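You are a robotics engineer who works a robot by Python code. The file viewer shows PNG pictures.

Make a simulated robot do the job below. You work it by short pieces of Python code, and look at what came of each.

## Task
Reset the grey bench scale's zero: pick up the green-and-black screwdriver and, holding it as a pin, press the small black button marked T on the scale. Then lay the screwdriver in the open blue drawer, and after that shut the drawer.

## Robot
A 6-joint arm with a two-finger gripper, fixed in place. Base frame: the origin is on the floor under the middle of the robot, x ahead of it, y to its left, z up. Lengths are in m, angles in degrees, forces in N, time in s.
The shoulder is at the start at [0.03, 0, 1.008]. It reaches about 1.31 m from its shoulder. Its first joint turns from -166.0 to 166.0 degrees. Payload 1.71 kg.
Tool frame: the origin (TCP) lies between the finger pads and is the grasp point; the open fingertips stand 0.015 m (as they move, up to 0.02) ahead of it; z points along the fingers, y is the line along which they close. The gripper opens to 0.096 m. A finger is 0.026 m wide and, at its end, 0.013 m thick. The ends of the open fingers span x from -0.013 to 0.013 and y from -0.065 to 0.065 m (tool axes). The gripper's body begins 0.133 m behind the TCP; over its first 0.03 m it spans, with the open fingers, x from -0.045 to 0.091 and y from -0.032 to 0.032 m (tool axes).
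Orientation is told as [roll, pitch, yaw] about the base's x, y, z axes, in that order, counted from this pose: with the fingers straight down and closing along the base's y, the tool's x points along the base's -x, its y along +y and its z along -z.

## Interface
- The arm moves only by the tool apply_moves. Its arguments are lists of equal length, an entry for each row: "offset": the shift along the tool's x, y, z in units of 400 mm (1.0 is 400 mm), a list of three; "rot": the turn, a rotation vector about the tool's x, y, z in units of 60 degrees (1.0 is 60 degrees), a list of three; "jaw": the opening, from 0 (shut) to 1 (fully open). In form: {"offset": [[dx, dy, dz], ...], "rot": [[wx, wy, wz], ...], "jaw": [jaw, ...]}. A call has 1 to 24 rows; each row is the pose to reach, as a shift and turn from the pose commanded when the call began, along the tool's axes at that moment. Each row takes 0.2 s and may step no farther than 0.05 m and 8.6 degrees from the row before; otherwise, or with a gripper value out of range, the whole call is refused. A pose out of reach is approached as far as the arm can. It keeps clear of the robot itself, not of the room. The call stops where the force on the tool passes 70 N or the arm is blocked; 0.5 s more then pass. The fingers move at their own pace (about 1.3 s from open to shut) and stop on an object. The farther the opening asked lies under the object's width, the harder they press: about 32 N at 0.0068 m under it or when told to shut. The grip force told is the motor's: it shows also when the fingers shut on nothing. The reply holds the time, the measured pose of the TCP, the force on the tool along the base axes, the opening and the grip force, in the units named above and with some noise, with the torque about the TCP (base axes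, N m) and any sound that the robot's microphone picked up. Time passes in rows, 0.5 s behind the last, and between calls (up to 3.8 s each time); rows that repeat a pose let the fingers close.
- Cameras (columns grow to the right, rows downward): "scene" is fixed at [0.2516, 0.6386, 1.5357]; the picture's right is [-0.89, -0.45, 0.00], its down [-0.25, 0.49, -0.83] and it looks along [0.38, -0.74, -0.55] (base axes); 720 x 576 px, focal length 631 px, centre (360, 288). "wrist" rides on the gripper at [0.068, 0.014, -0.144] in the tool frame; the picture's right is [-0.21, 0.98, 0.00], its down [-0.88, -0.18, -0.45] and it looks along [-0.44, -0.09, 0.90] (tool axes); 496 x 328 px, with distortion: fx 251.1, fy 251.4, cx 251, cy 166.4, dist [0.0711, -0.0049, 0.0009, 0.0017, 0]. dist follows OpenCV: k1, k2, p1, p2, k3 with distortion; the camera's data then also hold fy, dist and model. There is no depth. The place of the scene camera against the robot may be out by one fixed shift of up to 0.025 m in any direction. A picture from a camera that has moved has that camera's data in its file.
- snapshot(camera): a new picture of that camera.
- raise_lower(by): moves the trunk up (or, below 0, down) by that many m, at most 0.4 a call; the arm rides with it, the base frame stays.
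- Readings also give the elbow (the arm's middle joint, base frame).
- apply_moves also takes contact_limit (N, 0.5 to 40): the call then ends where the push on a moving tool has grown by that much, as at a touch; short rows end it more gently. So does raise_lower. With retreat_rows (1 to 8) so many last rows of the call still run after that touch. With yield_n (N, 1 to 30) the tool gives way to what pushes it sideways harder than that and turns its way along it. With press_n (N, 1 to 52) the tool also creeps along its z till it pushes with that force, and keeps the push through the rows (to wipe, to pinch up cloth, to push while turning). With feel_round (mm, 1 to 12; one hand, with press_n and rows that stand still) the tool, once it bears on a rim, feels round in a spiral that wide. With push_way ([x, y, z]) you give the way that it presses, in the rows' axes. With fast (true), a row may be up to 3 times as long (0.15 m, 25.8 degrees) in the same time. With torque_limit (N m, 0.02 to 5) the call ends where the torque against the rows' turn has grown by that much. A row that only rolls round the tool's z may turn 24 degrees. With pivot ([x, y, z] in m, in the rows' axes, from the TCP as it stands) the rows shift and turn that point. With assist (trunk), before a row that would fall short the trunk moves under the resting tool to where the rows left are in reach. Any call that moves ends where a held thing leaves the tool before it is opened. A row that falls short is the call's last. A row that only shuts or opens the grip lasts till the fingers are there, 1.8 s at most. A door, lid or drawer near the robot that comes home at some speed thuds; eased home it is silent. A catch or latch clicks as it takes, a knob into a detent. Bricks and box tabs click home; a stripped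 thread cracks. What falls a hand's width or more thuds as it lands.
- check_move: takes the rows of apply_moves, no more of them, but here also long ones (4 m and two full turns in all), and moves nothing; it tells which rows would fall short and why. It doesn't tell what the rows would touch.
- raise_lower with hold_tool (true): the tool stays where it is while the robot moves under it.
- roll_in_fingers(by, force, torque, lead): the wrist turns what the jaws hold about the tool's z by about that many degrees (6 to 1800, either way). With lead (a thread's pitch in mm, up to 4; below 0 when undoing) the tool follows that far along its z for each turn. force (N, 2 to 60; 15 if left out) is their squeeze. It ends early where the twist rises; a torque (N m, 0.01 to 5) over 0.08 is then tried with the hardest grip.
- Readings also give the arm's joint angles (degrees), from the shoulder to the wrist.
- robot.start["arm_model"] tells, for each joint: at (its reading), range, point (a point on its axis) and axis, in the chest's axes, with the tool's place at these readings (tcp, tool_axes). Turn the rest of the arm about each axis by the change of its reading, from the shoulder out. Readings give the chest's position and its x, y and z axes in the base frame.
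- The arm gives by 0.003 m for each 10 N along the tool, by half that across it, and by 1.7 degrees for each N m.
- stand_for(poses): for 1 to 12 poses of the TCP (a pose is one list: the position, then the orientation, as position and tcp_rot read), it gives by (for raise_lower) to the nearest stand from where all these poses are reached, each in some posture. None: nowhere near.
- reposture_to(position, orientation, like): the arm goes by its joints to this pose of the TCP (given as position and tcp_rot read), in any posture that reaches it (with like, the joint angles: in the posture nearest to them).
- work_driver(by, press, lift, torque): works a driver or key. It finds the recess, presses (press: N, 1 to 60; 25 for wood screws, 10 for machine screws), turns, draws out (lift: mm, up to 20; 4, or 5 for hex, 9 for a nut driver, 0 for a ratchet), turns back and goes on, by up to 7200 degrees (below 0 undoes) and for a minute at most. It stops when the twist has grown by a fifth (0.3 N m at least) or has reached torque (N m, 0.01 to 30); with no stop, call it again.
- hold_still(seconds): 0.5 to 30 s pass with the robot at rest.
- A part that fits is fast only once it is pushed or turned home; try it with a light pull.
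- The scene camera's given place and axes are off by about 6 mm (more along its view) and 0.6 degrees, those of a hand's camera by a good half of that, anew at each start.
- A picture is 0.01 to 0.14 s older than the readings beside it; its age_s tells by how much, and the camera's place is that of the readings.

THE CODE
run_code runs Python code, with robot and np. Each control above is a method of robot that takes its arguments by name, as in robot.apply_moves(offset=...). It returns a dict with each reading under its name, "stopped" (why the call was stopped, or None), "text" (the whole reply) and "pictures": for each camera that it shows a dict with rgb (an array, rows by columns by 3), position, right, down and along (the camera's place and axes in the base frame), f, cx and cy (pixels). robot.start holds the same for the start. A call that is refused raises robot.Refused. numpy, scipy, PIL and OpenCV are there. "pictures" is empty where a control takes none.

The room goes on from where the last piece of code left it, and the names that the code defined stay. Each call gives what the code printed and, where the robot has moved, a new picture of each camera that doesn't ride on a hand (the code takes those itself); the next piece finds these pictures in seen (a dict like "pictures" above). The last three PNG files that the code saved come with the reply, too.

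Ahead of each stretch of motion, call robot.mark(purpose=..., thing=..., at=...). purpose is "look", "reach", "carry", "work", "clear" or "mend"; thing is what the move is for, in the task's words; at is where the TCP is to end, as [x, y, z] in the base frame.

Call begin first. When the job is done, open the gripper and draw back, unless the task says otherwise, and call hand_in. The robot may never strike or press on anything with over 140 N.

Request:
begin()

```text
The code runs in /workdir/runs/start0.
t: 0.0
position: [0.4619, -0.2787, 1.2024]
tcp_rot: [-0.1, 0.1, -0.1]
wrist_force: [-0.1, -0.8, 1.4]
moment: [-0.05, 0.03, -0.01]
gripper_width: 0.0961
grip_force: 0.1
joint angles: [34.3, -7.3, 0.0, 95.1, 0.4, 89.3, -34.2]
elbow: [-0.0219, 0.0365, 1.5058]
trunk travel left (down, up): [-0.175, 0.215]
chest position: [0.0151, -0.0005, 1.0084]
chest axes: [[0.9999, -0.0004, -0.0156], [0.0004, 1.0, 0.0], [0.0156, 0.0, 0.9999]]
at 0 s; pictures: scene
```

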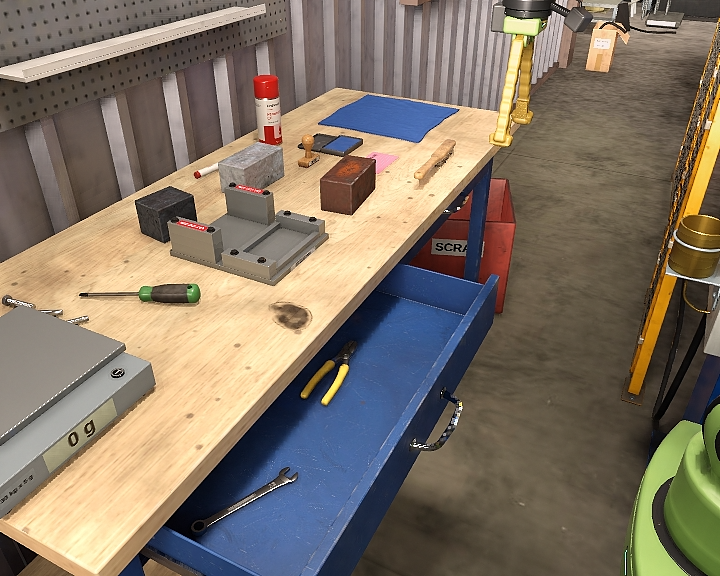

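```python
import pprint
s=robot.start
for k,v in s.items():
    if k!='pictures': print(k, ':', v)
for c,p in s['pictures'].items():
    print(c,{k:v for k,v in p.items() if k!='rgb'})
from PIL import Image
im=Image.fromarray(s['pictures']['scene']['rgb'])
im.resize((1440,1152),Image.LANCZOS).save('scene_big.png')
im.crop((0,260,240,560)).resize((960,1200),Image.LANCZOS).save('c1.png')
w=robot.snapshot(camera='wrist')
print(w.keys())
print({k:v for k,v in w['pictures']['wrist'].items() if k!='rgb'})
Image.fromarray(w['pictures']['wrist']['rgb']).resize((992,656),Image.LANCZOS).save('w.png')
```

```text
stopped : None
text : t: 0.0
position: [0.4619, -0.2787, 1.2024]
tcp_rot: [-0.1, 0.1, -0.1]
wrist_force: [-0.1, -0.8, 1.4]
moment: [-0.05, 0.03, -0.01]
gripper_width: 0.0961
grip_force: 0.1
joint angles: [34.3, -7.3, 0.0, 95.1, 0.4, 89.3, -34.2]
elbow: [-0.0219, 0.0365, 1.5058]
trunk travel left (down, up): [-0.175, 0.215]
chest position: [0.0151, -0.0005, 1.0084]
chest axes: [[0.9999, -0.0004, -0.0156], [0.0004, 1.0, 0.0], [0.0156, 0.0, 0.9999]]
t : 0.0
position : [0.4619, -0.2787, 1.2024]
tcp_rot : [-0.1, 0.1, -0.1]
wrist_force : [-0.1, -0.8, 1.4]
moment : [-0.05, 0.03, -0.01]
gripper_width : 0.0961
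grip_force : 0.1
joint angles : [34.3, -7.3, 0.0, 95.1, 0.4, 89.3, -34.2]
elbow : [-0.0219, 0.0365, 1.5058]
trunk travel left (down, up) : [-0.175, 0.215]
chest position : [0.0151, -0.0005, 1.0084]
chest axes : [[0.9999, -0.0004, -0.0156], [0.0004, 1.0, 0.0], [0.0156, 0.0, 0.9999]]
arm_model : {'at': [34.26, -7.35, 0.0, 95.13, 0.42, 89.28, -34.22], 'range': [[-164.0, 164.0], [-52.0, 84.0], [0.0, 0.0], [28.0, 167.0], [-164.0, 164.0], [-115.0, 115.0], [-172.0, 172.0]], 'point': [[0.0171, 0.0, -0.1773], [0.0143, 0.0, 0.0006], [-0.0038, 0.0108, 0.1489], [-0.0462, 0.036, 0.4948], [0.3337, -0.2224, 0.4596], [0.4164, -0.2787, 0.4609], [0.4183, -0.2788, 0.3959]], 'axis': [[0.0156, 0.0, -0.9999], [0.0, 0.0, 0.0], [0.0, 0.0, 0.0], [0.0, 0.0, 0.0], [0.8264, -0.5629, 0.0129], [0.5627, 0.8265, 0.0161], [0.0301, -0.001, -0.9996]], 'slides': [False, False, False, False, False, False, False], 'tcp': [0.424, -0.2789, 0.209], 'tool_axes': [[-0.9996, 0.0006, -0.0301], [0.0007, 1.0, -0.001], [0.0301, -0.001, -0.9996]]}
scene {'position': array([0.2516, 0.6386, 1.5357]), 'right': array([-0.8909, -0.4543,  0.    ]), 'down': array([-0.2505,  0.4912, -0.8342]), 'along': array([ 0.379 , -0.7432, -0.5514]), 'f': 630.8, 'cx': 360.0, 'cy': 288.0, 'age_s': 0.061}
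wrist {'position': array([ 0.3946, -0.2642,  1.3455]), 'right': array([ 0.2075,  0.9782, -0.0011]), 'down': array([ 0.8766, -0.1854,  0.4442]), 'along': array([ 0.4343, -0.0932, -0.896 ]), 'f': 251.1, 'cx': 251.0, 'cy': 166.4, 'fy': 251.4, 'dist': array([ 0.0711, -0.0049,  0.0009,  0.0017,  0.    ]), 'model': 'radial', 'age_s': 0.051}
dict_keys(['stopped', 'text', 'taken', 'pictures'])
{'position': array([ 0.3946, -0.2642,  1.3455]), 'right': array([ 0.2075,  0.9782, -0.0011]), 'down': array([ 0.8766, -0.1854,  0.4442]), 'along': array([ 0.4343, -0.0932, -0.896 ]), 'f': 251.1, 'cx': 251.0, 'cy': 166.4, 'fy': 251.4, 'dist': array([ 0.0711, -0.0049,  0.0009,  0.0017,  0.    ]), 'model': 'radial', 'age_s': 0.051}
at 0 s; pictures: scene_big.png, c1.png, w.png
```

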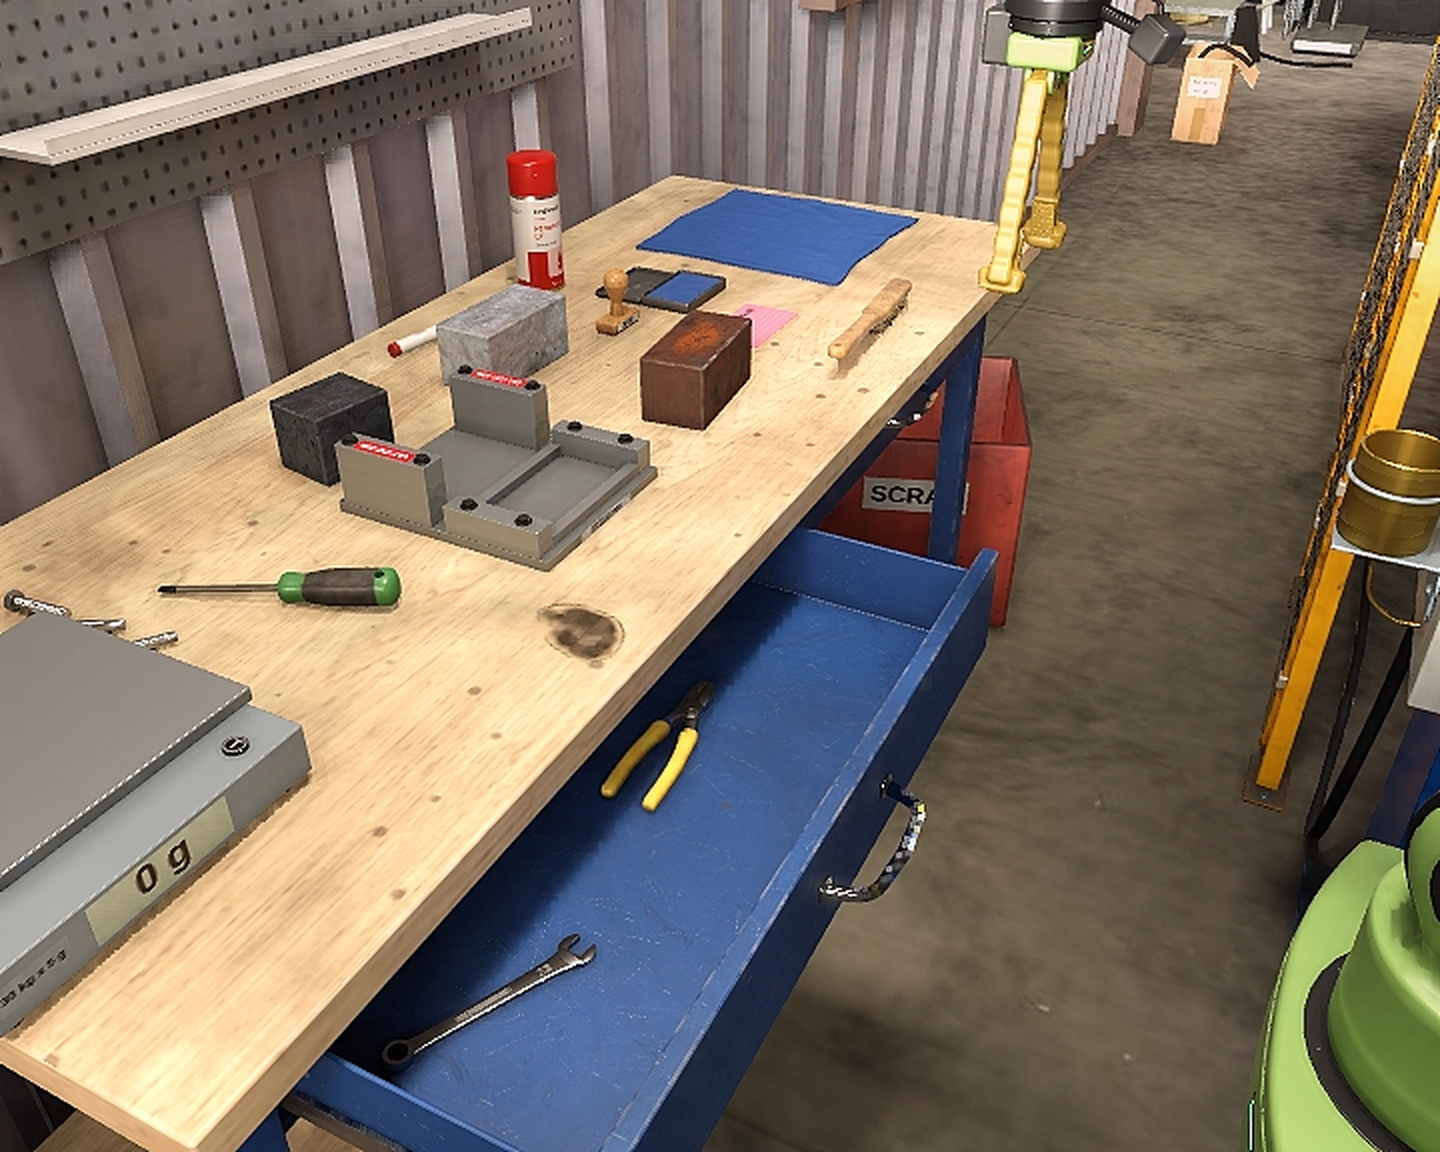

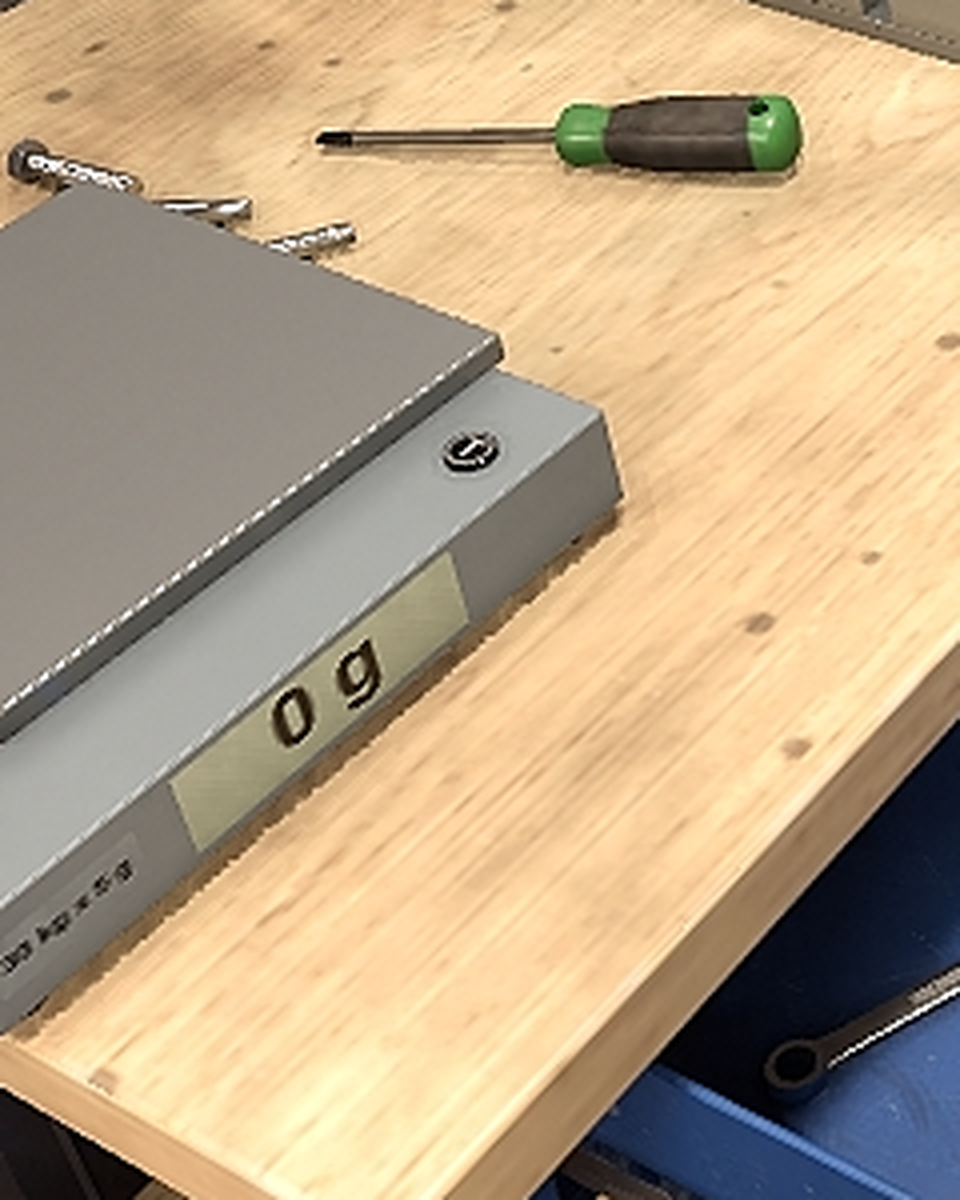

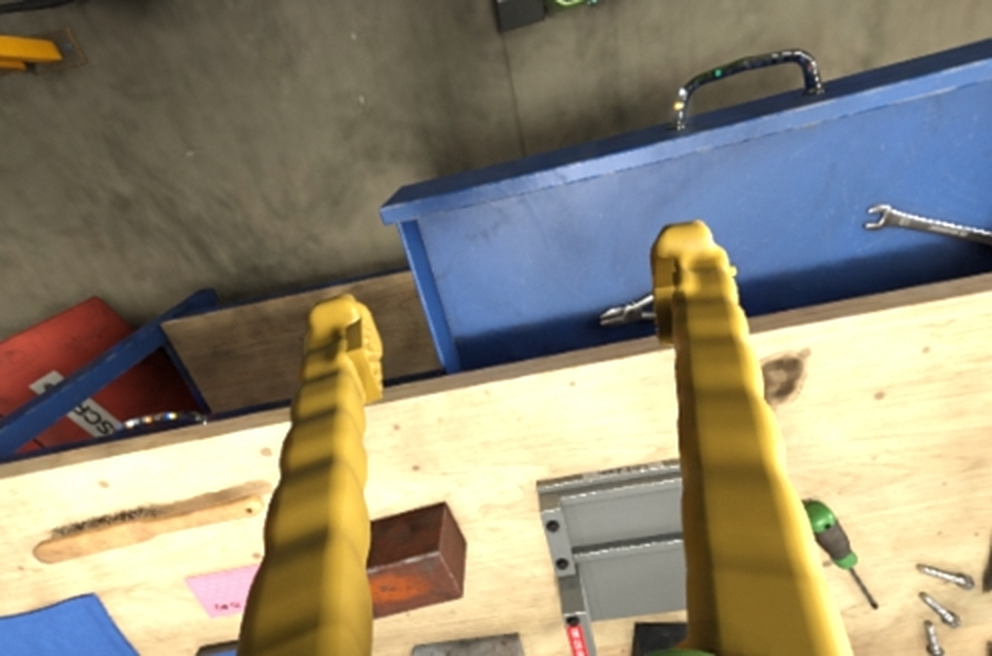

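```python
import cv2
from scipy.spatial.transform import Rotation as Rot
from PIL import ImageDraw
S0=robot.start['pictures']['scene']; W0=w['pictures']['wrist']
def ray(p,u,v):
    if 'dist' in p and p.get('dist') is not None:
        K=np.array([[p['f'],0,p['cx']],[0,p['fy'],p['cy']],[0,0,1]])
        x,y=cv2.undistortPoints(np.array([[[u,v]]],float),K,np.array(p['dist'],float))[0,0]
    else:
        x,y=(u-p['cx'])/p['f'],(v-p['cy'])/p['f']
    d=np.array(p['along'])+x*np.array(p['right'])+y*np.array(p['down'])
    return np.array(p['position'],float),d/np.linalg.norm(d)
def proj(p,X):
    X=np.atleast_2d(X)-np.array(p['position'])
    c=np.c_[X@p['right'],X@p['down'],X@p['along']]
    if 'dist' in p and p.get('dist') is not None:
        K=np.array([[p['f'],0,p['cx']],[0,p['fy'],p['cy']],[0,0,1]])
        return cv2.projectPoints(c,np.zeros(3),np.zeros(3),K,np.array(p['dist'],float))[0][:,0]
    return np.c_[p['cx']+p['f']*c[:,0]/c[:,2],p['cy']+p['f']*c[:,1]/c[:,2]]
def tri(*obs):
    A=np.zeros((3,3));b=np.zeros(3);rs=[]
    for p,u,v in obs:
        o,d=ray(p,u,v);M=np.eye(3)-np.outer(d,d);A+=M;b+=M@o;rs.append((o,M))
    X=np.linalg.solve(A,b)
    return X,[round(float(np.linalg.norm(M@(X-o))),4) for o,M in rs]
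def onz(p,u,v,z):
    o,d=ray(p,u,v);return o+d*(z-o[2])/d[2]
def crop(p,box,k,name,marks=(),grid=10):
    rgb=p['rgb'] if isinstance(p,dict) else p
    x0,y0,x1,y1=box
    im=Image.fromarray(rgb).crop(box).resize(((x1-x0)*k,(y1-y0)*k),Image.BICUBIC)
    d=ImageDraw.Draw(im)
    for x in range((x0+grid-1)//grid*grid,x1,grid):
        X=(x-x0+.5)*k; d.line([X,0,X,8],fill=(255,0,0)); d.text((X+2,8),str(x),fill=(255,0,0))
    for y in range((y0+grid-1)//grid*grid,y1,grid):
        Y=(y-y0+.5)*k; d.line([0,Y,8,Y],fill=(255,0,0)); d.text((10,Y-5),str(y),fill=(255,0,0))
    for (u,v) in marks:
        X=(u-x0+.5)*k;Y=(v-y0+.5)*k
        d.line([X-6,Y,X+6,Y],fill=(255,0,255));d.line([X,Y-6,X,Y+6],fill=(255,0,255))
    im.save(name)
crop(W0,(250,200,496,328),5,'a.png')
crop(S0,(60,180,340,340),5,'b.png')
crop(W0,(170,10,496,190),4,'c.png')
```

```text
at 0 s; pictures: a.png, b.png, c.png
```

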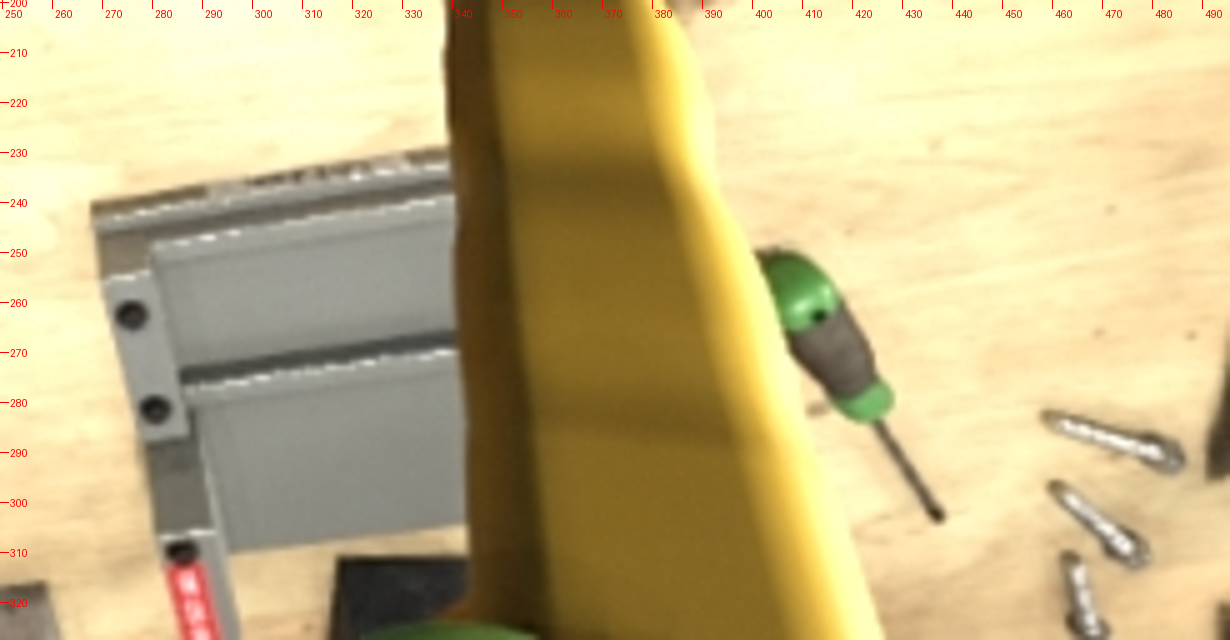

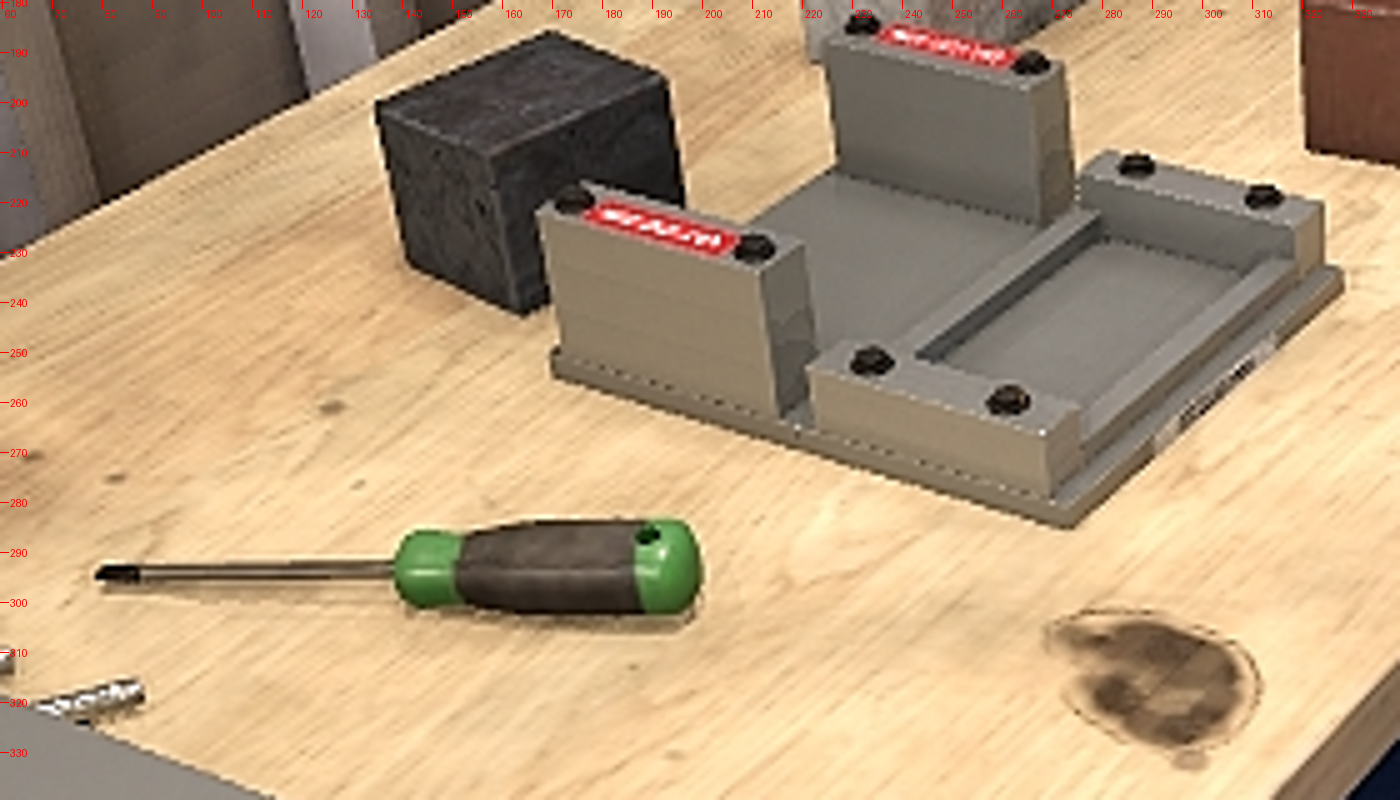

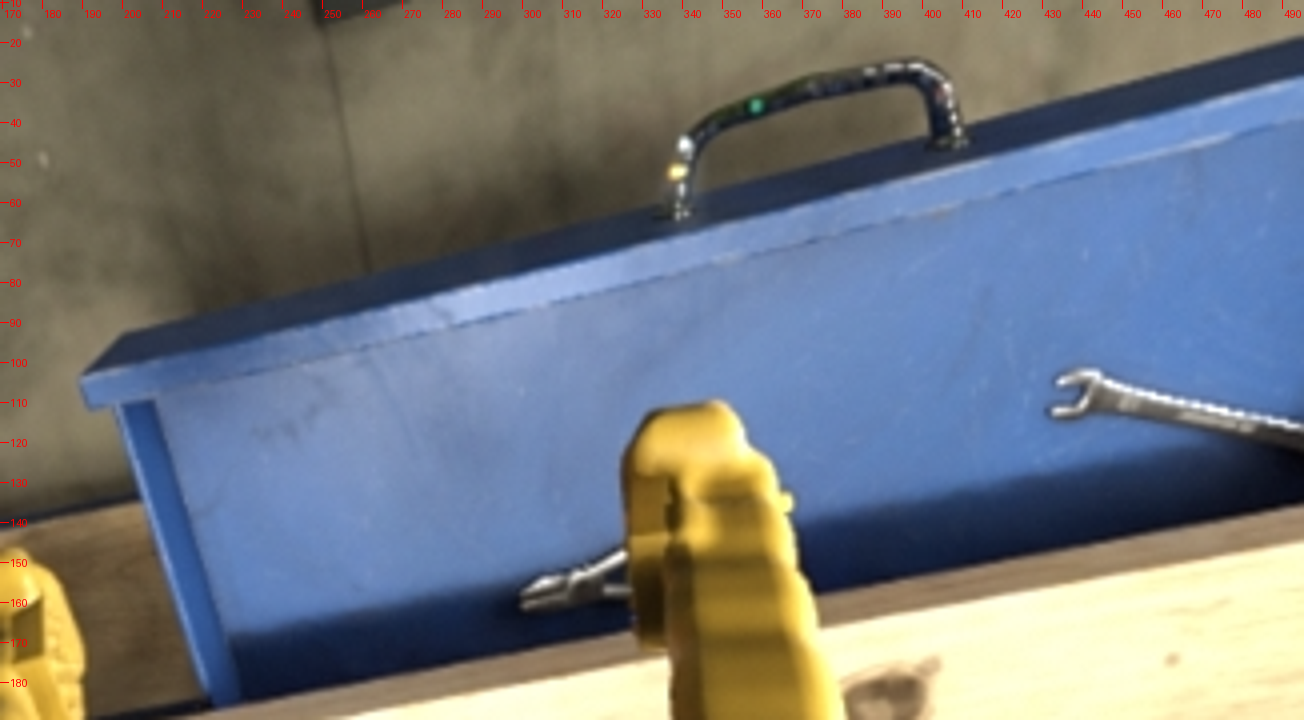

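```python
pairs={
'tip':((78.6,294),(437.5,303.5)),
'hole':((189.3,286.3),(413.3,262.6)),
'neck':((138.5,293.4),(424.5,283)),
'bolt1':((312.2,218.3),(275.8,262.4)),
'bolt2':((286.8,212.2),(280.6,281.2)),
'bolt3':((265.6,191.8),(285.8,309.6)),
'knotdot':((297.6,331.3),(402,175.5)),
'dot1':((237,345.3),(439.5,197.5)),
'dot2':((189.5,415.5),(463,174)),
'drcornerTopOut':((499,275.5),(189.5,103.5)),
'drcornerTopIn':((491.5,274),(191.5,111.5)),
'hfootR':((443,393),(339,63)),
'hfootL':((413,444),(406,45)),
'wrenchjaw':((287,476),(442,107)),
'plier':((352,342),(300,160)),
'rustcorner':((375.5,159.5),(184,285)),
}
for k,(a,b) in pairs.items():
    X,r=tri((S0,*a),(W0,*b));print(k,X.round(4),r)
crop(S0,(380,240,520,470),5,'a.png')
# fingers in scene: check the scene camera
R0=Rot.from_euler('xyz',robot.start['tcp_rot'],degrees=True).as_matrix()@np.diag([-1,1,-1.])
P0=np.array(robot.start['position'])
pts=[P0+R0@np.array([x,y,z]) for x in(-.013,.013) for y in (-.065,-.048,.048,.065) for z in (.015,)]
print(proj(S0,pts))
crop(S0,(470,0,600,170),6,'b.png',marks=proj(S0,pts))
crop(W0,(130,90,400,220),4,'c.png',marks=proj(W0,pts))
```

```text
tip [1.0785 0.0614 0.9206] [0.0143, 0.0143]
hole [ 0.8969 -0.0158  0.9471] [0.0133, 0.0133]
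neck [0.9821 0.0198 0.9302] [0.0108, 0.0108]
bolt1 [ 0.8273 -0.3011  0.9609] [0.0124, 0.0124]
bolt2 [ 0.886  -0.3006  0.9602] [0.0128, 0.0128]
bolt3 [ 0.9342 -0.301   0.9928] [0.0135, 0.0135]
knotdot [ 0.6942 -0.03    0.917 ] [0.0119, 0.0119]
dot1 [0.7605 0.0423 0.9152] [0.0118, 0.0118]
dot2 [0.778  0.1414 0.8381] [0.0197, 0.0197]
drcornerTopOut [ 0.4743 -0.3933  0.8885] [0.0043, 0.0043]
drcornerTopIn [ 0.4893 -0.395   0.8865] [0.0044, 0.0044]
hfootR [ 0.4741 -0.1084  0.8205] [0.0054, 0.0054]
hfootL [0.4739 0.0123 0.8162] [0.0074, 0.0074]
wrenchjaw [0.6286 0.1207 0.7713] [0.011, 0.011]
plier [ 0.6871 -0.1998  0.781 ] [0.0099, 0.0099]
rustcorner [ 0.7724 -0.4693  1.0309] [0.0132, 0.0132]
[[515.06932242 132.62492737]
 [512.11834149 135.96435033]
 [493.94081949 156.53460678]
 [490.42554907 160.51259751]
 [531.25753003 135.19165183]
 [528.48419501 138.59759045]
 [511.3854998  159.59653429]
 [508.07578992 163.661196  ]]
at 0 s; pictures: a.png, b.png, c.png
```

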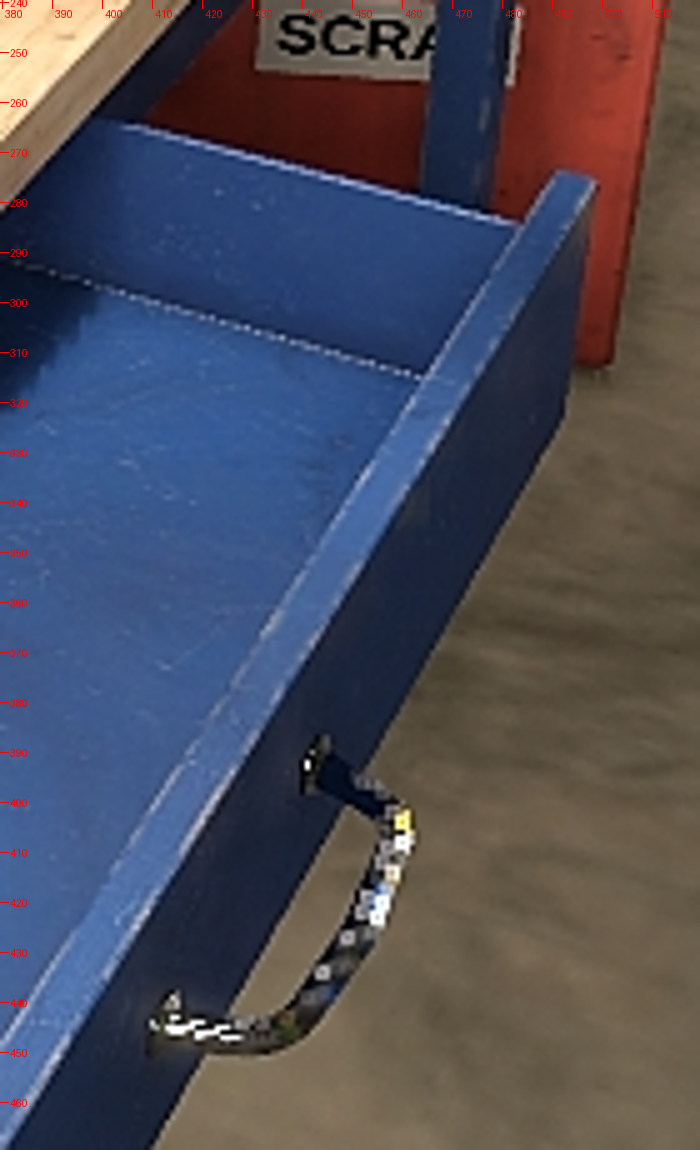

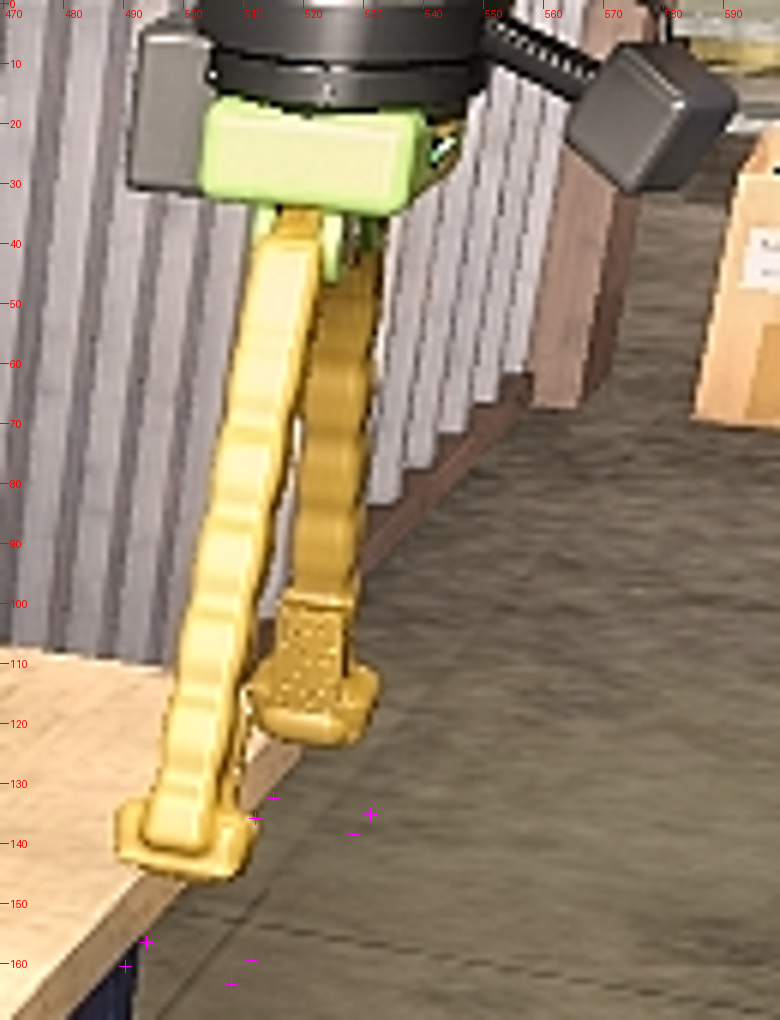

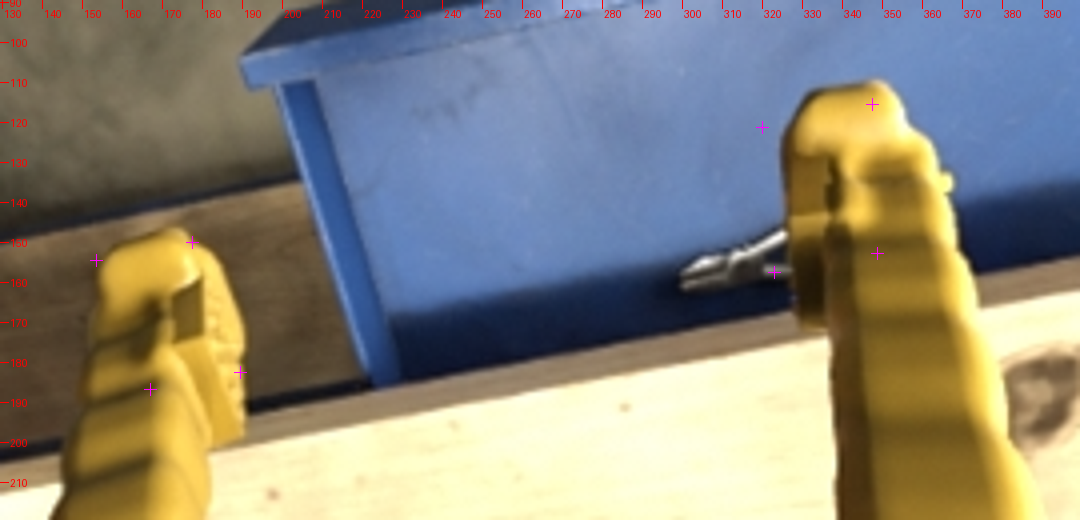

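```python
from scipy.optimize import least_squares
def adj(p,dp,dr):
    q=dict(p);R=Rot.from_rotvec(dr).as_matrix()
    q['position']=np.array(p['position'])+dp
    for k in('right','down','along'): q[k]=R@np.array(p[k])
    return q
def adjw(p,dp,dr):
    # correction in camera's own axes
    C=np.c_[p['right'],p['down'],p['along']]
    return adj(p,C@dp,C@dr)
def pose(r):
    return np.array(r['position'],float),Rot.from_euler('xyz',r['tcp_rot'],degrees=True).as_matrix()@np.diag([-1,1,-1.])
views={'W0':W0,'S':S0}
obs={k:{'S':a,'W0':b} for k,(a,b) in pairs.items() if k not in('dot2','rustcorner','wrenchjaw','plier')}
obs['drcornerTopOut']['S']=(498.7,276); obs['drcornerTopIn']['S']=(491.3,273.8)
known=[(P0+R0@np.array([0,-.05,.015]),'S',(521,122.5),1.5),(P0+R0@np.array([0,.064,.015]),'S',(498.5,146),1.5)]
def bundle(obs,known,views,verbose=True,extra=None):
    names=list(obs)
    X0=[tri(*[(views[v],*uv) for v,uv in obs[n].items()])[0] for n in names]
    def cams(x):
        return {v:(adj(p,x[0:3],x[3:6]) if v.startswith('S') else adjw(p,x[6:9],x[9:12])) for v,p in views.items()}
    def f(x):
        c=cams(x);r=[x[0:3]/.015,x[3:6]/np.radians(.45),x[6:9]/.0025,x[9:12]/np.radians(.3)]
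        for i,n in enumerate(names):
            for v,uv in obs[n].items(): r.append((proj(c[v],x[12+3*i:15+3*i])[0]-uv)/.7)
        for X,v,uv,s in known: r.append((proj(c[v],X)[0]-uv)/s)
        if extra: r.append(extra({n:x[12+3*i:15+3*i] for i,n in enumerate(names)}))
        return np.concatenate(r)
    sol=least_squares(f,np.r_[np.zeros(12),np.ravel(X0)],loss='soft_l1',x_scale=.01)
    x=sol.x;c=cams(x);P={n:x[12+3*i:15+3*i] for i,n in enumerate(names)}
    if verbose:
        print('scene',x[:3].round(4),np.degrees(x[3:6]).round(2),'wrist',x[6:9].round(4),np.degrees(x[9:12]).round(2),'cost',round(sol.cost,1))
        for n in names: print(n,P[n].round(4),{v:(proj(c[v],P[n])[0]-uv).round(1).tolist() for v,uv in obs[n].items()})
        for X,v,uv,s in known: print('known',(proj(c[v],X)[0]-uv).round(1))
    return x[:12],c,P
cal,C,P=bundle(obs,known,views)
zb=(P['knotdot'][2]+P['dot1'][2])/2
print('bench',zb)
for n,uv,z in [('butt',(200,293),zb+.015),('button',(117.7,372.8),zb+.045),('scale corner bot',(155.5,384),zb+.005),('edge',(100,574),zb),('edge2',(497,148),zb),('jig',(274,285),zb),('jig2',(170,255),zb),('backedge',(0,262),zb),('backedge2',(336,88),zb)]:
    print(n,onz(C['S'],*uv,z).round(4))
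crop(S0,(90,335,170,400),14,'a.png')
```

```text
scene [-0.0068 -0.0029 -0.0206] [0.15 0.19 0.27] wrist [ 0.0001  0.0018 -0.0008] [-0.11 -0.05  0.14] cost 5.9
tip [1.0801 0.0634 0.9076] {'S': [0.0, 0.1], 'W0': [0.0, 0.1]}
hole [ 0.8984 -0.0132  0.9337] {'S': [0.1, 0.1], 'W0': [0.0, 0.2]}
neck [0.9811 0.0232 0.917 ] {'S': [-0.3, -0.6], 'W0': [-0.0, -2.1]}
bolt1 [ 0.8334 -0.3032  0.943 ] {'S': [0.1, 0.1], 'W0': [0.0, 0.1]}
bolt2 [ 0.8919 -0.3024  0.9431] {'S': [0.0, 0.0], 'W0': [0.0, 0.0]}
bolt3 [ 0.9394 -0.3025  0.9771] {'S': [0.0, 0.1], 'W0': [0.0, 0.1]}
knotdot [ 0.6956 -0.0257  0.9023] {'S': [0.4, 0.3], 'W0': [0.1, 0.8]}
dot1 [0.7608 0.0466 0.902 ] {'S': [0.0, 0.0], 'W0': [0.0, 0.0]}
drcornerTopOut [ 0.4773 -0.4035  0.857 ] {'S': [-0.0, -0.0], 'W0': [-0.0, -0.0]}
drcornerTopIn [ 0.4927 -0.4047  0.857 ] {'S': [-0.1, -0.0], 'W0': [-0.0, -0.1]}
hfootR [ 0.4733 -0.1039  0.8017] {'S': [-0.4, -0.1], 'W0': [-0.2, -0.5]}
hfootL [0.4724 0.0191 0.8014] {'S': [0.2, 0.1], 'W0': [0.1, 0.3]}
known [-0.5 -0.6]
known [ 0.1 -0.1]
bench 0.9021606606256487
butt [ 0.888  -0.0242  0.9172]
button [0.8303 0.212  0.9472]
scale corner bot [0.8065 0.1752 0.9072]
edge [0.6596 0.4202 0.9022]
edge2 [ 0.6503 -0.9381  0.9022]
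jig [ 0.8046 -0.1207  0.9022]
jig2 [ 1.0378 -0.1163  0.9022]
backedge [1.3013 0.0494 0.9022]
backedge2 [ 1.2894 -1.2162  0.9022]
at 0 s; pictures: a.png
```

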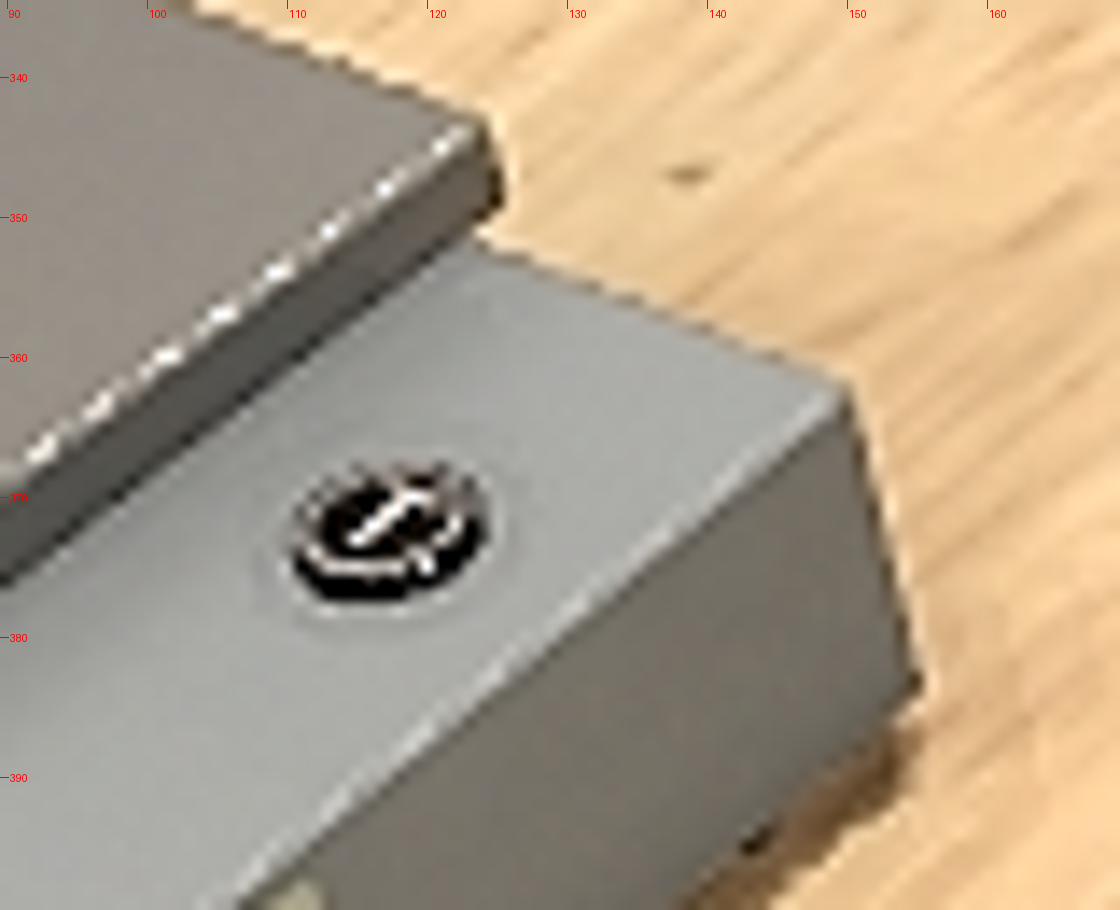

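```python
from scipy.spatial.transform import Slerp
from scipy.interpolate import CubicSpline, PchipInterpolator
def ori(psi,th):
    a,t=np.radians(psi),np.radians(th)
    h=np.array([np.cos(a),np.sin(a),0]);Z=np.array([0,0,1.])
    z=np.sin(t)*h-np.cos(t)*Z;y=np.cross(Z,h);return np.c_[np.cross(y,z),y,z]
def rpy(R): return Rot.from_matrix(R@np.diag([-1,1,-1.])).as_euler('xyz',degrees=True)
cmd=[P0.copy(),R0.copy()]; jaw_now=[1.0]
def rows(poses,base=None):
    p0,r0=base or cmd
    return dict(offset=[(r0.T@(p-p0)/.4).tolist() for p,R,j in poses],
                rot=[(np.degrees(Rot.from_matrix(r0.T@R).as_rotvec())/60).tolist() for p,R,j in poses],
                jaw=[float(j) for p,R,j in poses])
def steps(poses,base=None):
    p0,r0=base or cmd;o=[]
    for p,R,j in poses:
        o.append((np.linalg.norm(p-p0),np.degrees(Rot.from_matrix(r0.T@R).magnitude())));p0,r0=p,R
    return np.array(o)
def ease(n,a=.25):
    t=np.linspace(0,1,1001);v=np.minimum(1,np.minimum(t,1-t)/a);v=np.sin(v*np.pi/2)+1e-3
    s=np.r_[0,np.cumsum((v[1:]+v[:-1])/2)];s/=s[-1];return np.interp(np.arange(1,n+1)/n,t,s)
def bez(pts,s):
    q=[np.array(p,float) for p in pts]
    while len(q)>1:q=[(1-s)*a+s*b for a,b in zip(q,q[1:])]
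    return q[0]
def line(p1,R1,n,jaw,via=(),a=.25):
    p0,r0=cmd;sl=Slerp([0,1],Rot.from_matrix([r0,R1]))
    return [(bez([p0,*via,p1],s),sl(min(s,1)).as_matrix(),jaw) for s in ease(n,a)]
def show(r):
    print({k:r[k] for k in('t','position','tcp_rot','wrist_force','moment','gripper_width','grip_force','joint angles','stopped') if k in r})
def go(poses,**kw):
    r=robot.apply_moves(**rows(poses),**kw)
    p,R=pose(r)
    if r['stopped'] is None:
        cmd[0],cmd[1]=poses[-1][0].copy(),poses[-1][1].copy()
        print('err mm',((p-cmd[0])*1e3).round(1),'deg',np.degrees(Rot.from_matrix(R@cmd[1].T).as_rotvec()).round(2))
    else: cmd[0],cmd[1]=p,R
    print(r['text']);return r
# own kinematic model, for looking at postures
am=robot.start['arm_model'];pt=np.array(am['point']);ax=np.array(am['axis'])
hax=np.array([0.5627,0.8265,0.0]);ax[1]=hax;ax[3]=hax
CH=np.array(robot.start['chest position']);CA=np.array(robot.start['chest axes']).T
print(ori(0,0))
G=np.array([.929,-.003,.928]);RG=ori(23,35)
PRE=G+np.array([-.05*np.cos(.4),-.05*np.sin(.4),.085])
seq=[(PRE,RG,.75),(G,RG,.75),(G+[0,0,.1],RG,.75),(np.array([.87,.12,1.12]),ori(55,-10),.75),(np.array([.83,.212,1.14]),ori(90,-52),.75),(np.array([.83,.212,1.10]),ori(90,-52),.75),(np.array([.57,-.1,1.05]),ori(90,35),.75),(np.array([.57,-.1,.78]),ori(90,35),.75)]
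print(robot.check_move(**rows(seq))['text'])
print(robot.stand_for(poses=[list(p)+list(rpy(R)) for p,R,j in seq])['text'])
```

```text
[[-1.  0.  0.]
 [ 0.  1.  0.]
 [ 0.  0. -1.]]
every row is in reach
by: 0.1
at 0 s; pictures: scene
```

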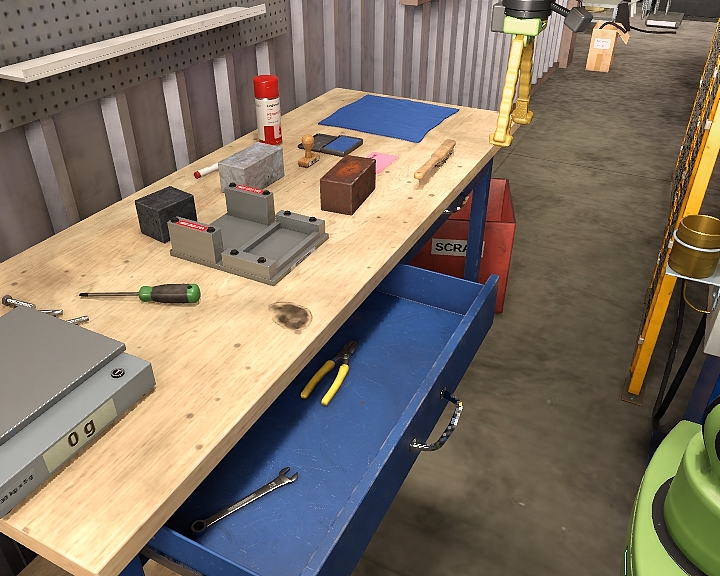

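```python
q0=np.array(am['at']);tcp0=np.array(am['tcp']);TA0=np.array(am['tool_axes']).T
def fk(q,ch=None):
    R=np.eye(3);t=np.zeros(3);js=[]
    for i in range(7):
        js.append(R@pt[i]+t)
        if i==2: continue
        Ri=Rot.from_rotvec(ax[i]/np.linalg.norm(ax[i])*np.radians(q[i]-q0[i])).as_matrix()
        t=R@(pt[i]-Ri@pt[i])+t;R=R@Ri
    c=CH if ch is None else ch
    return CA@(R@tcp0+t)+c,CA@R@TA0,[CA@j+c for j in js]
print(fk(robot.start['joint angles'])[:2])
def ik(p,R,qs):
    idx=[0,1,3,4,5,6]
    def f(x):
        q=np.zeros(7);q[idx]=x;a,b,_=fk(q);return np.r_[a-p,.3*Rot.from_matrix(b@R.T).as_rotvec()]
    s=least_squares(f,np.array(qs)[idx]);q=np.zeros(7);q[idx]=s.x;return q,s.cost
q=q0.copy()
for p,R,j in seq:
    q,c=ik(p,R,q);js=fk(q)[2];print(p.round(3),q.round(0),round(c,6),'elbow',js[3].round(2),'wrist',js[5].round(2))
```

```text
(array([ 0.44216096, -0.28006762,  1.21062235]), array([[-9.99978677e-01,  2.13128654e-03,  1.37287193e-02],
       [ 2.04902075e-03,  9.99998141e-01, -9.16929404e-04],
       [-1.37299567e-02, -9.02156560e-04, -9.99980619e-01]]))
[ 0.883 -0.022  1.013] [  6.  26.   0.  83.  26.  40. -45.] 0.0 elbow [ 0.25 -0.02  1.46] wrist [ 0.75 -0.08  1.22]
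[ 0.929 -0.003  0.928] [  4.  35.   0.  79.  27.  35. -46.] 0.0 elbow [ 0.31 -0.02  1.42] wrist [ 0.8  -0.06  1.13]
[ 0.929 -0.003  1.028] [  4.  30.   0.  75.  23.  43. -40.] 0.0 elbow [ 0.28 -0.02  1.44] wrist [ 0.8  -0.06  1.23]
[0.87 0.12 1.12] [-10.  40.   0.  46.  -7.  99. -45.] 0.0 elbow [0.34 0.06 1.39] wrist [0.9  0.16 1.37]
[0.83  0.212 1.14 ] [-27.  44.   0.  48. -48. 109. -70.] 0.0 elbow [0.34 0.16 1.37] wrist [0.83 0.41 1.3 ]
[0.83  0.212 1.1  ] [-27.  45.   0.  50. -47. 106. -67.] 0.0 elbow [0.34 0.16 1.36] wrist [0.83 0.41 1.26]
[ 0.57 -0.1   1.05] [  24.   10.    0.   99.   32.   85. -122.] 0.0 elbow [ 0.11 -0.04  1.5 ] wrist [ 0.57 -0.24  1.26]
[ 0.57 -0.1   0.78] [  24.   31.    0.  106.   36.   62. -138.] 0.0 elbow [ 0.27 -0.11  1.44] wrist [ 0.57 -0.24  0.99]
at 0 s; pictures: none, as the robot has not moved
```

```python
robot.mark(purpose='reach',thing='green-and-black screwdriver',at=G.tolist())
ps=line(PRE,RG,16,.72,via=[np.array([.76,-.08,1.16])])
print(steps(ps).max(0))
r=go(ps)
W1=robot.snapshot(camera='wrist')['pictures']['wrist']
r1=r
W1c=adjw(W1,cal[6:9],cal[9:12])
crop(W1,(0,0,496,328),3,'a.png',marks=proj(W1c,[P['tip'],P['hole'],P['neck'],P['dot1'],[.83,.212,.947]]),grid=20)
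```

```text
[0.04886524 3.19455306]
err mm [-1.9  0.1  1.2] deg [-0.04  0.09 -0.  ]
t: 4.3
position: [0.881, -0.0224, 1.0142]
tcp_rot: [0.0, -34.9, 23.0]
wrist_force: [0.4, -1.1, -0.9]
moment: [-0.01, -0.03, -0.04]
gripper_width: 0.0688
grip_force: 0.1
joint angles: [6.4, 24.2, 0.0, 119.9, 19.1, 59.2, -34.7]
elbow: [0.2343, -0.0258, 1.4625]
joints allow a turn about the tool's z of: [200.0, -130.0]
trunk travel left (down, up): [-0.175, 0.215]
chest position: [0.0151, -0.0005, 1.0084]
chest axes: [[0.9999, -0.0002, -0.0155], [0.0002, 1.0, 0.0], [0.0155, 0.0, 0.9999]]
at 4 s; pictures: scene, a.png
```

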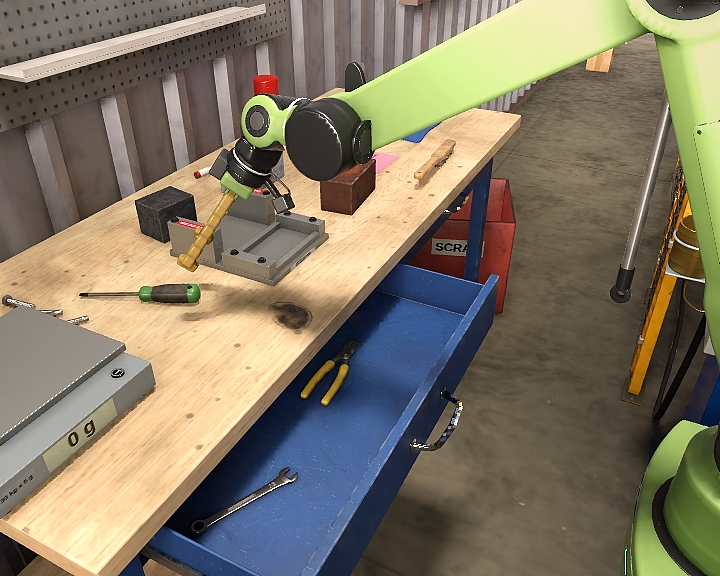

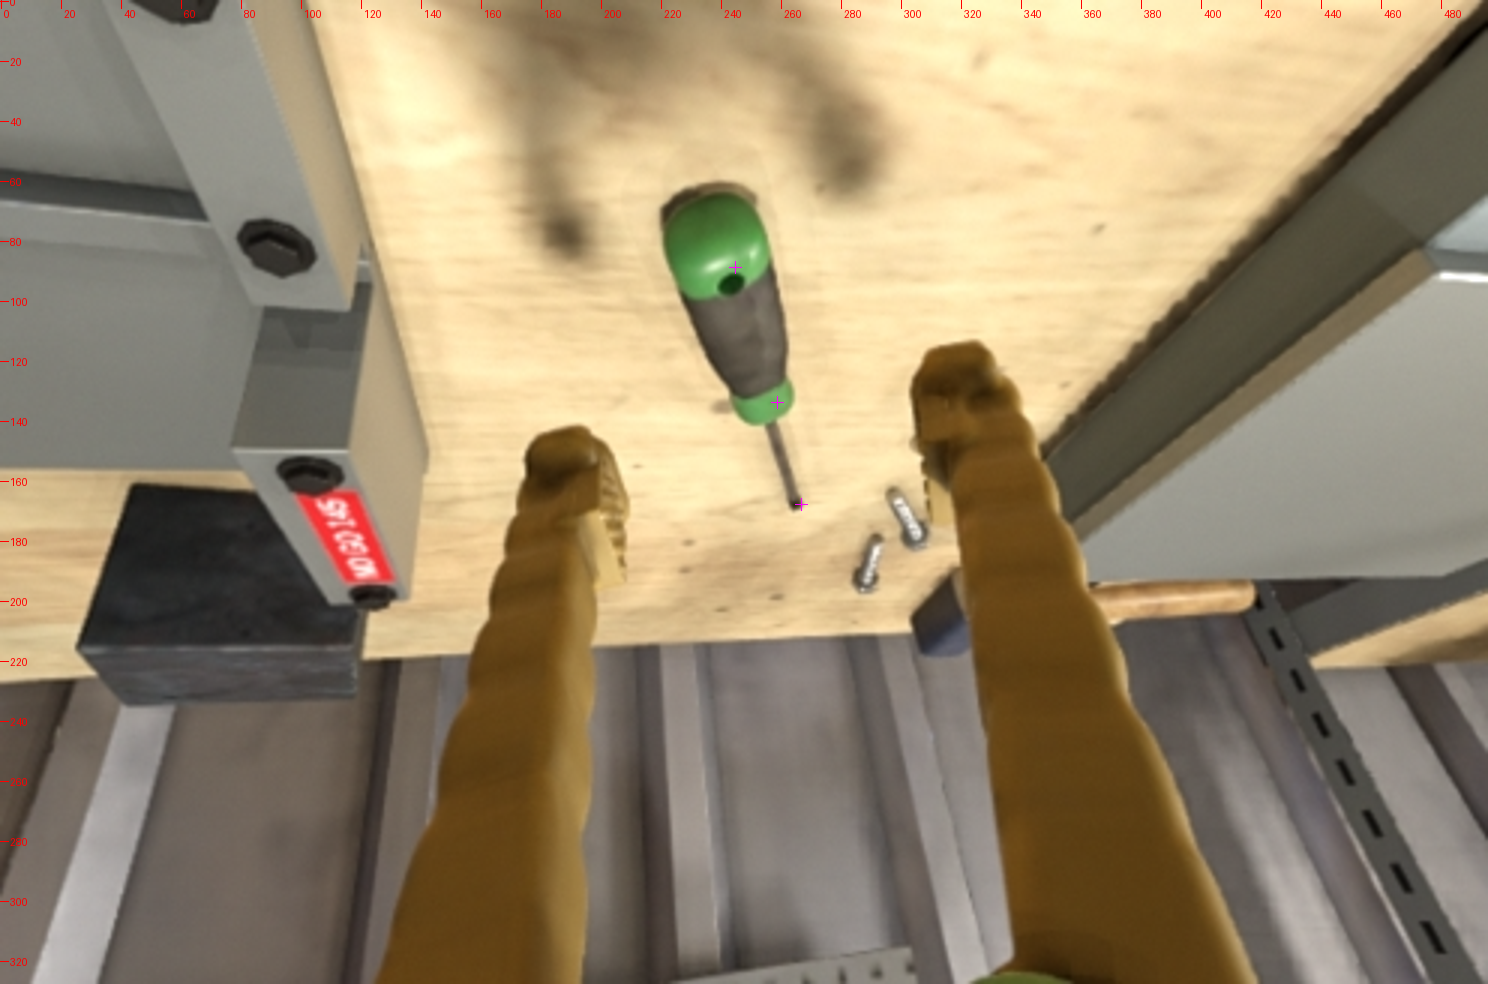

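```python
crop(W1,(195,50,325,205),8,'a.png')
crop(W1,(50,0,180,210),6,'b.png')
S1=seen['scene']
crop(S1,(70,230,230,320),8,'c.png')
```

```text
at 4 s; pictures: a.png, b.png, c.png
```

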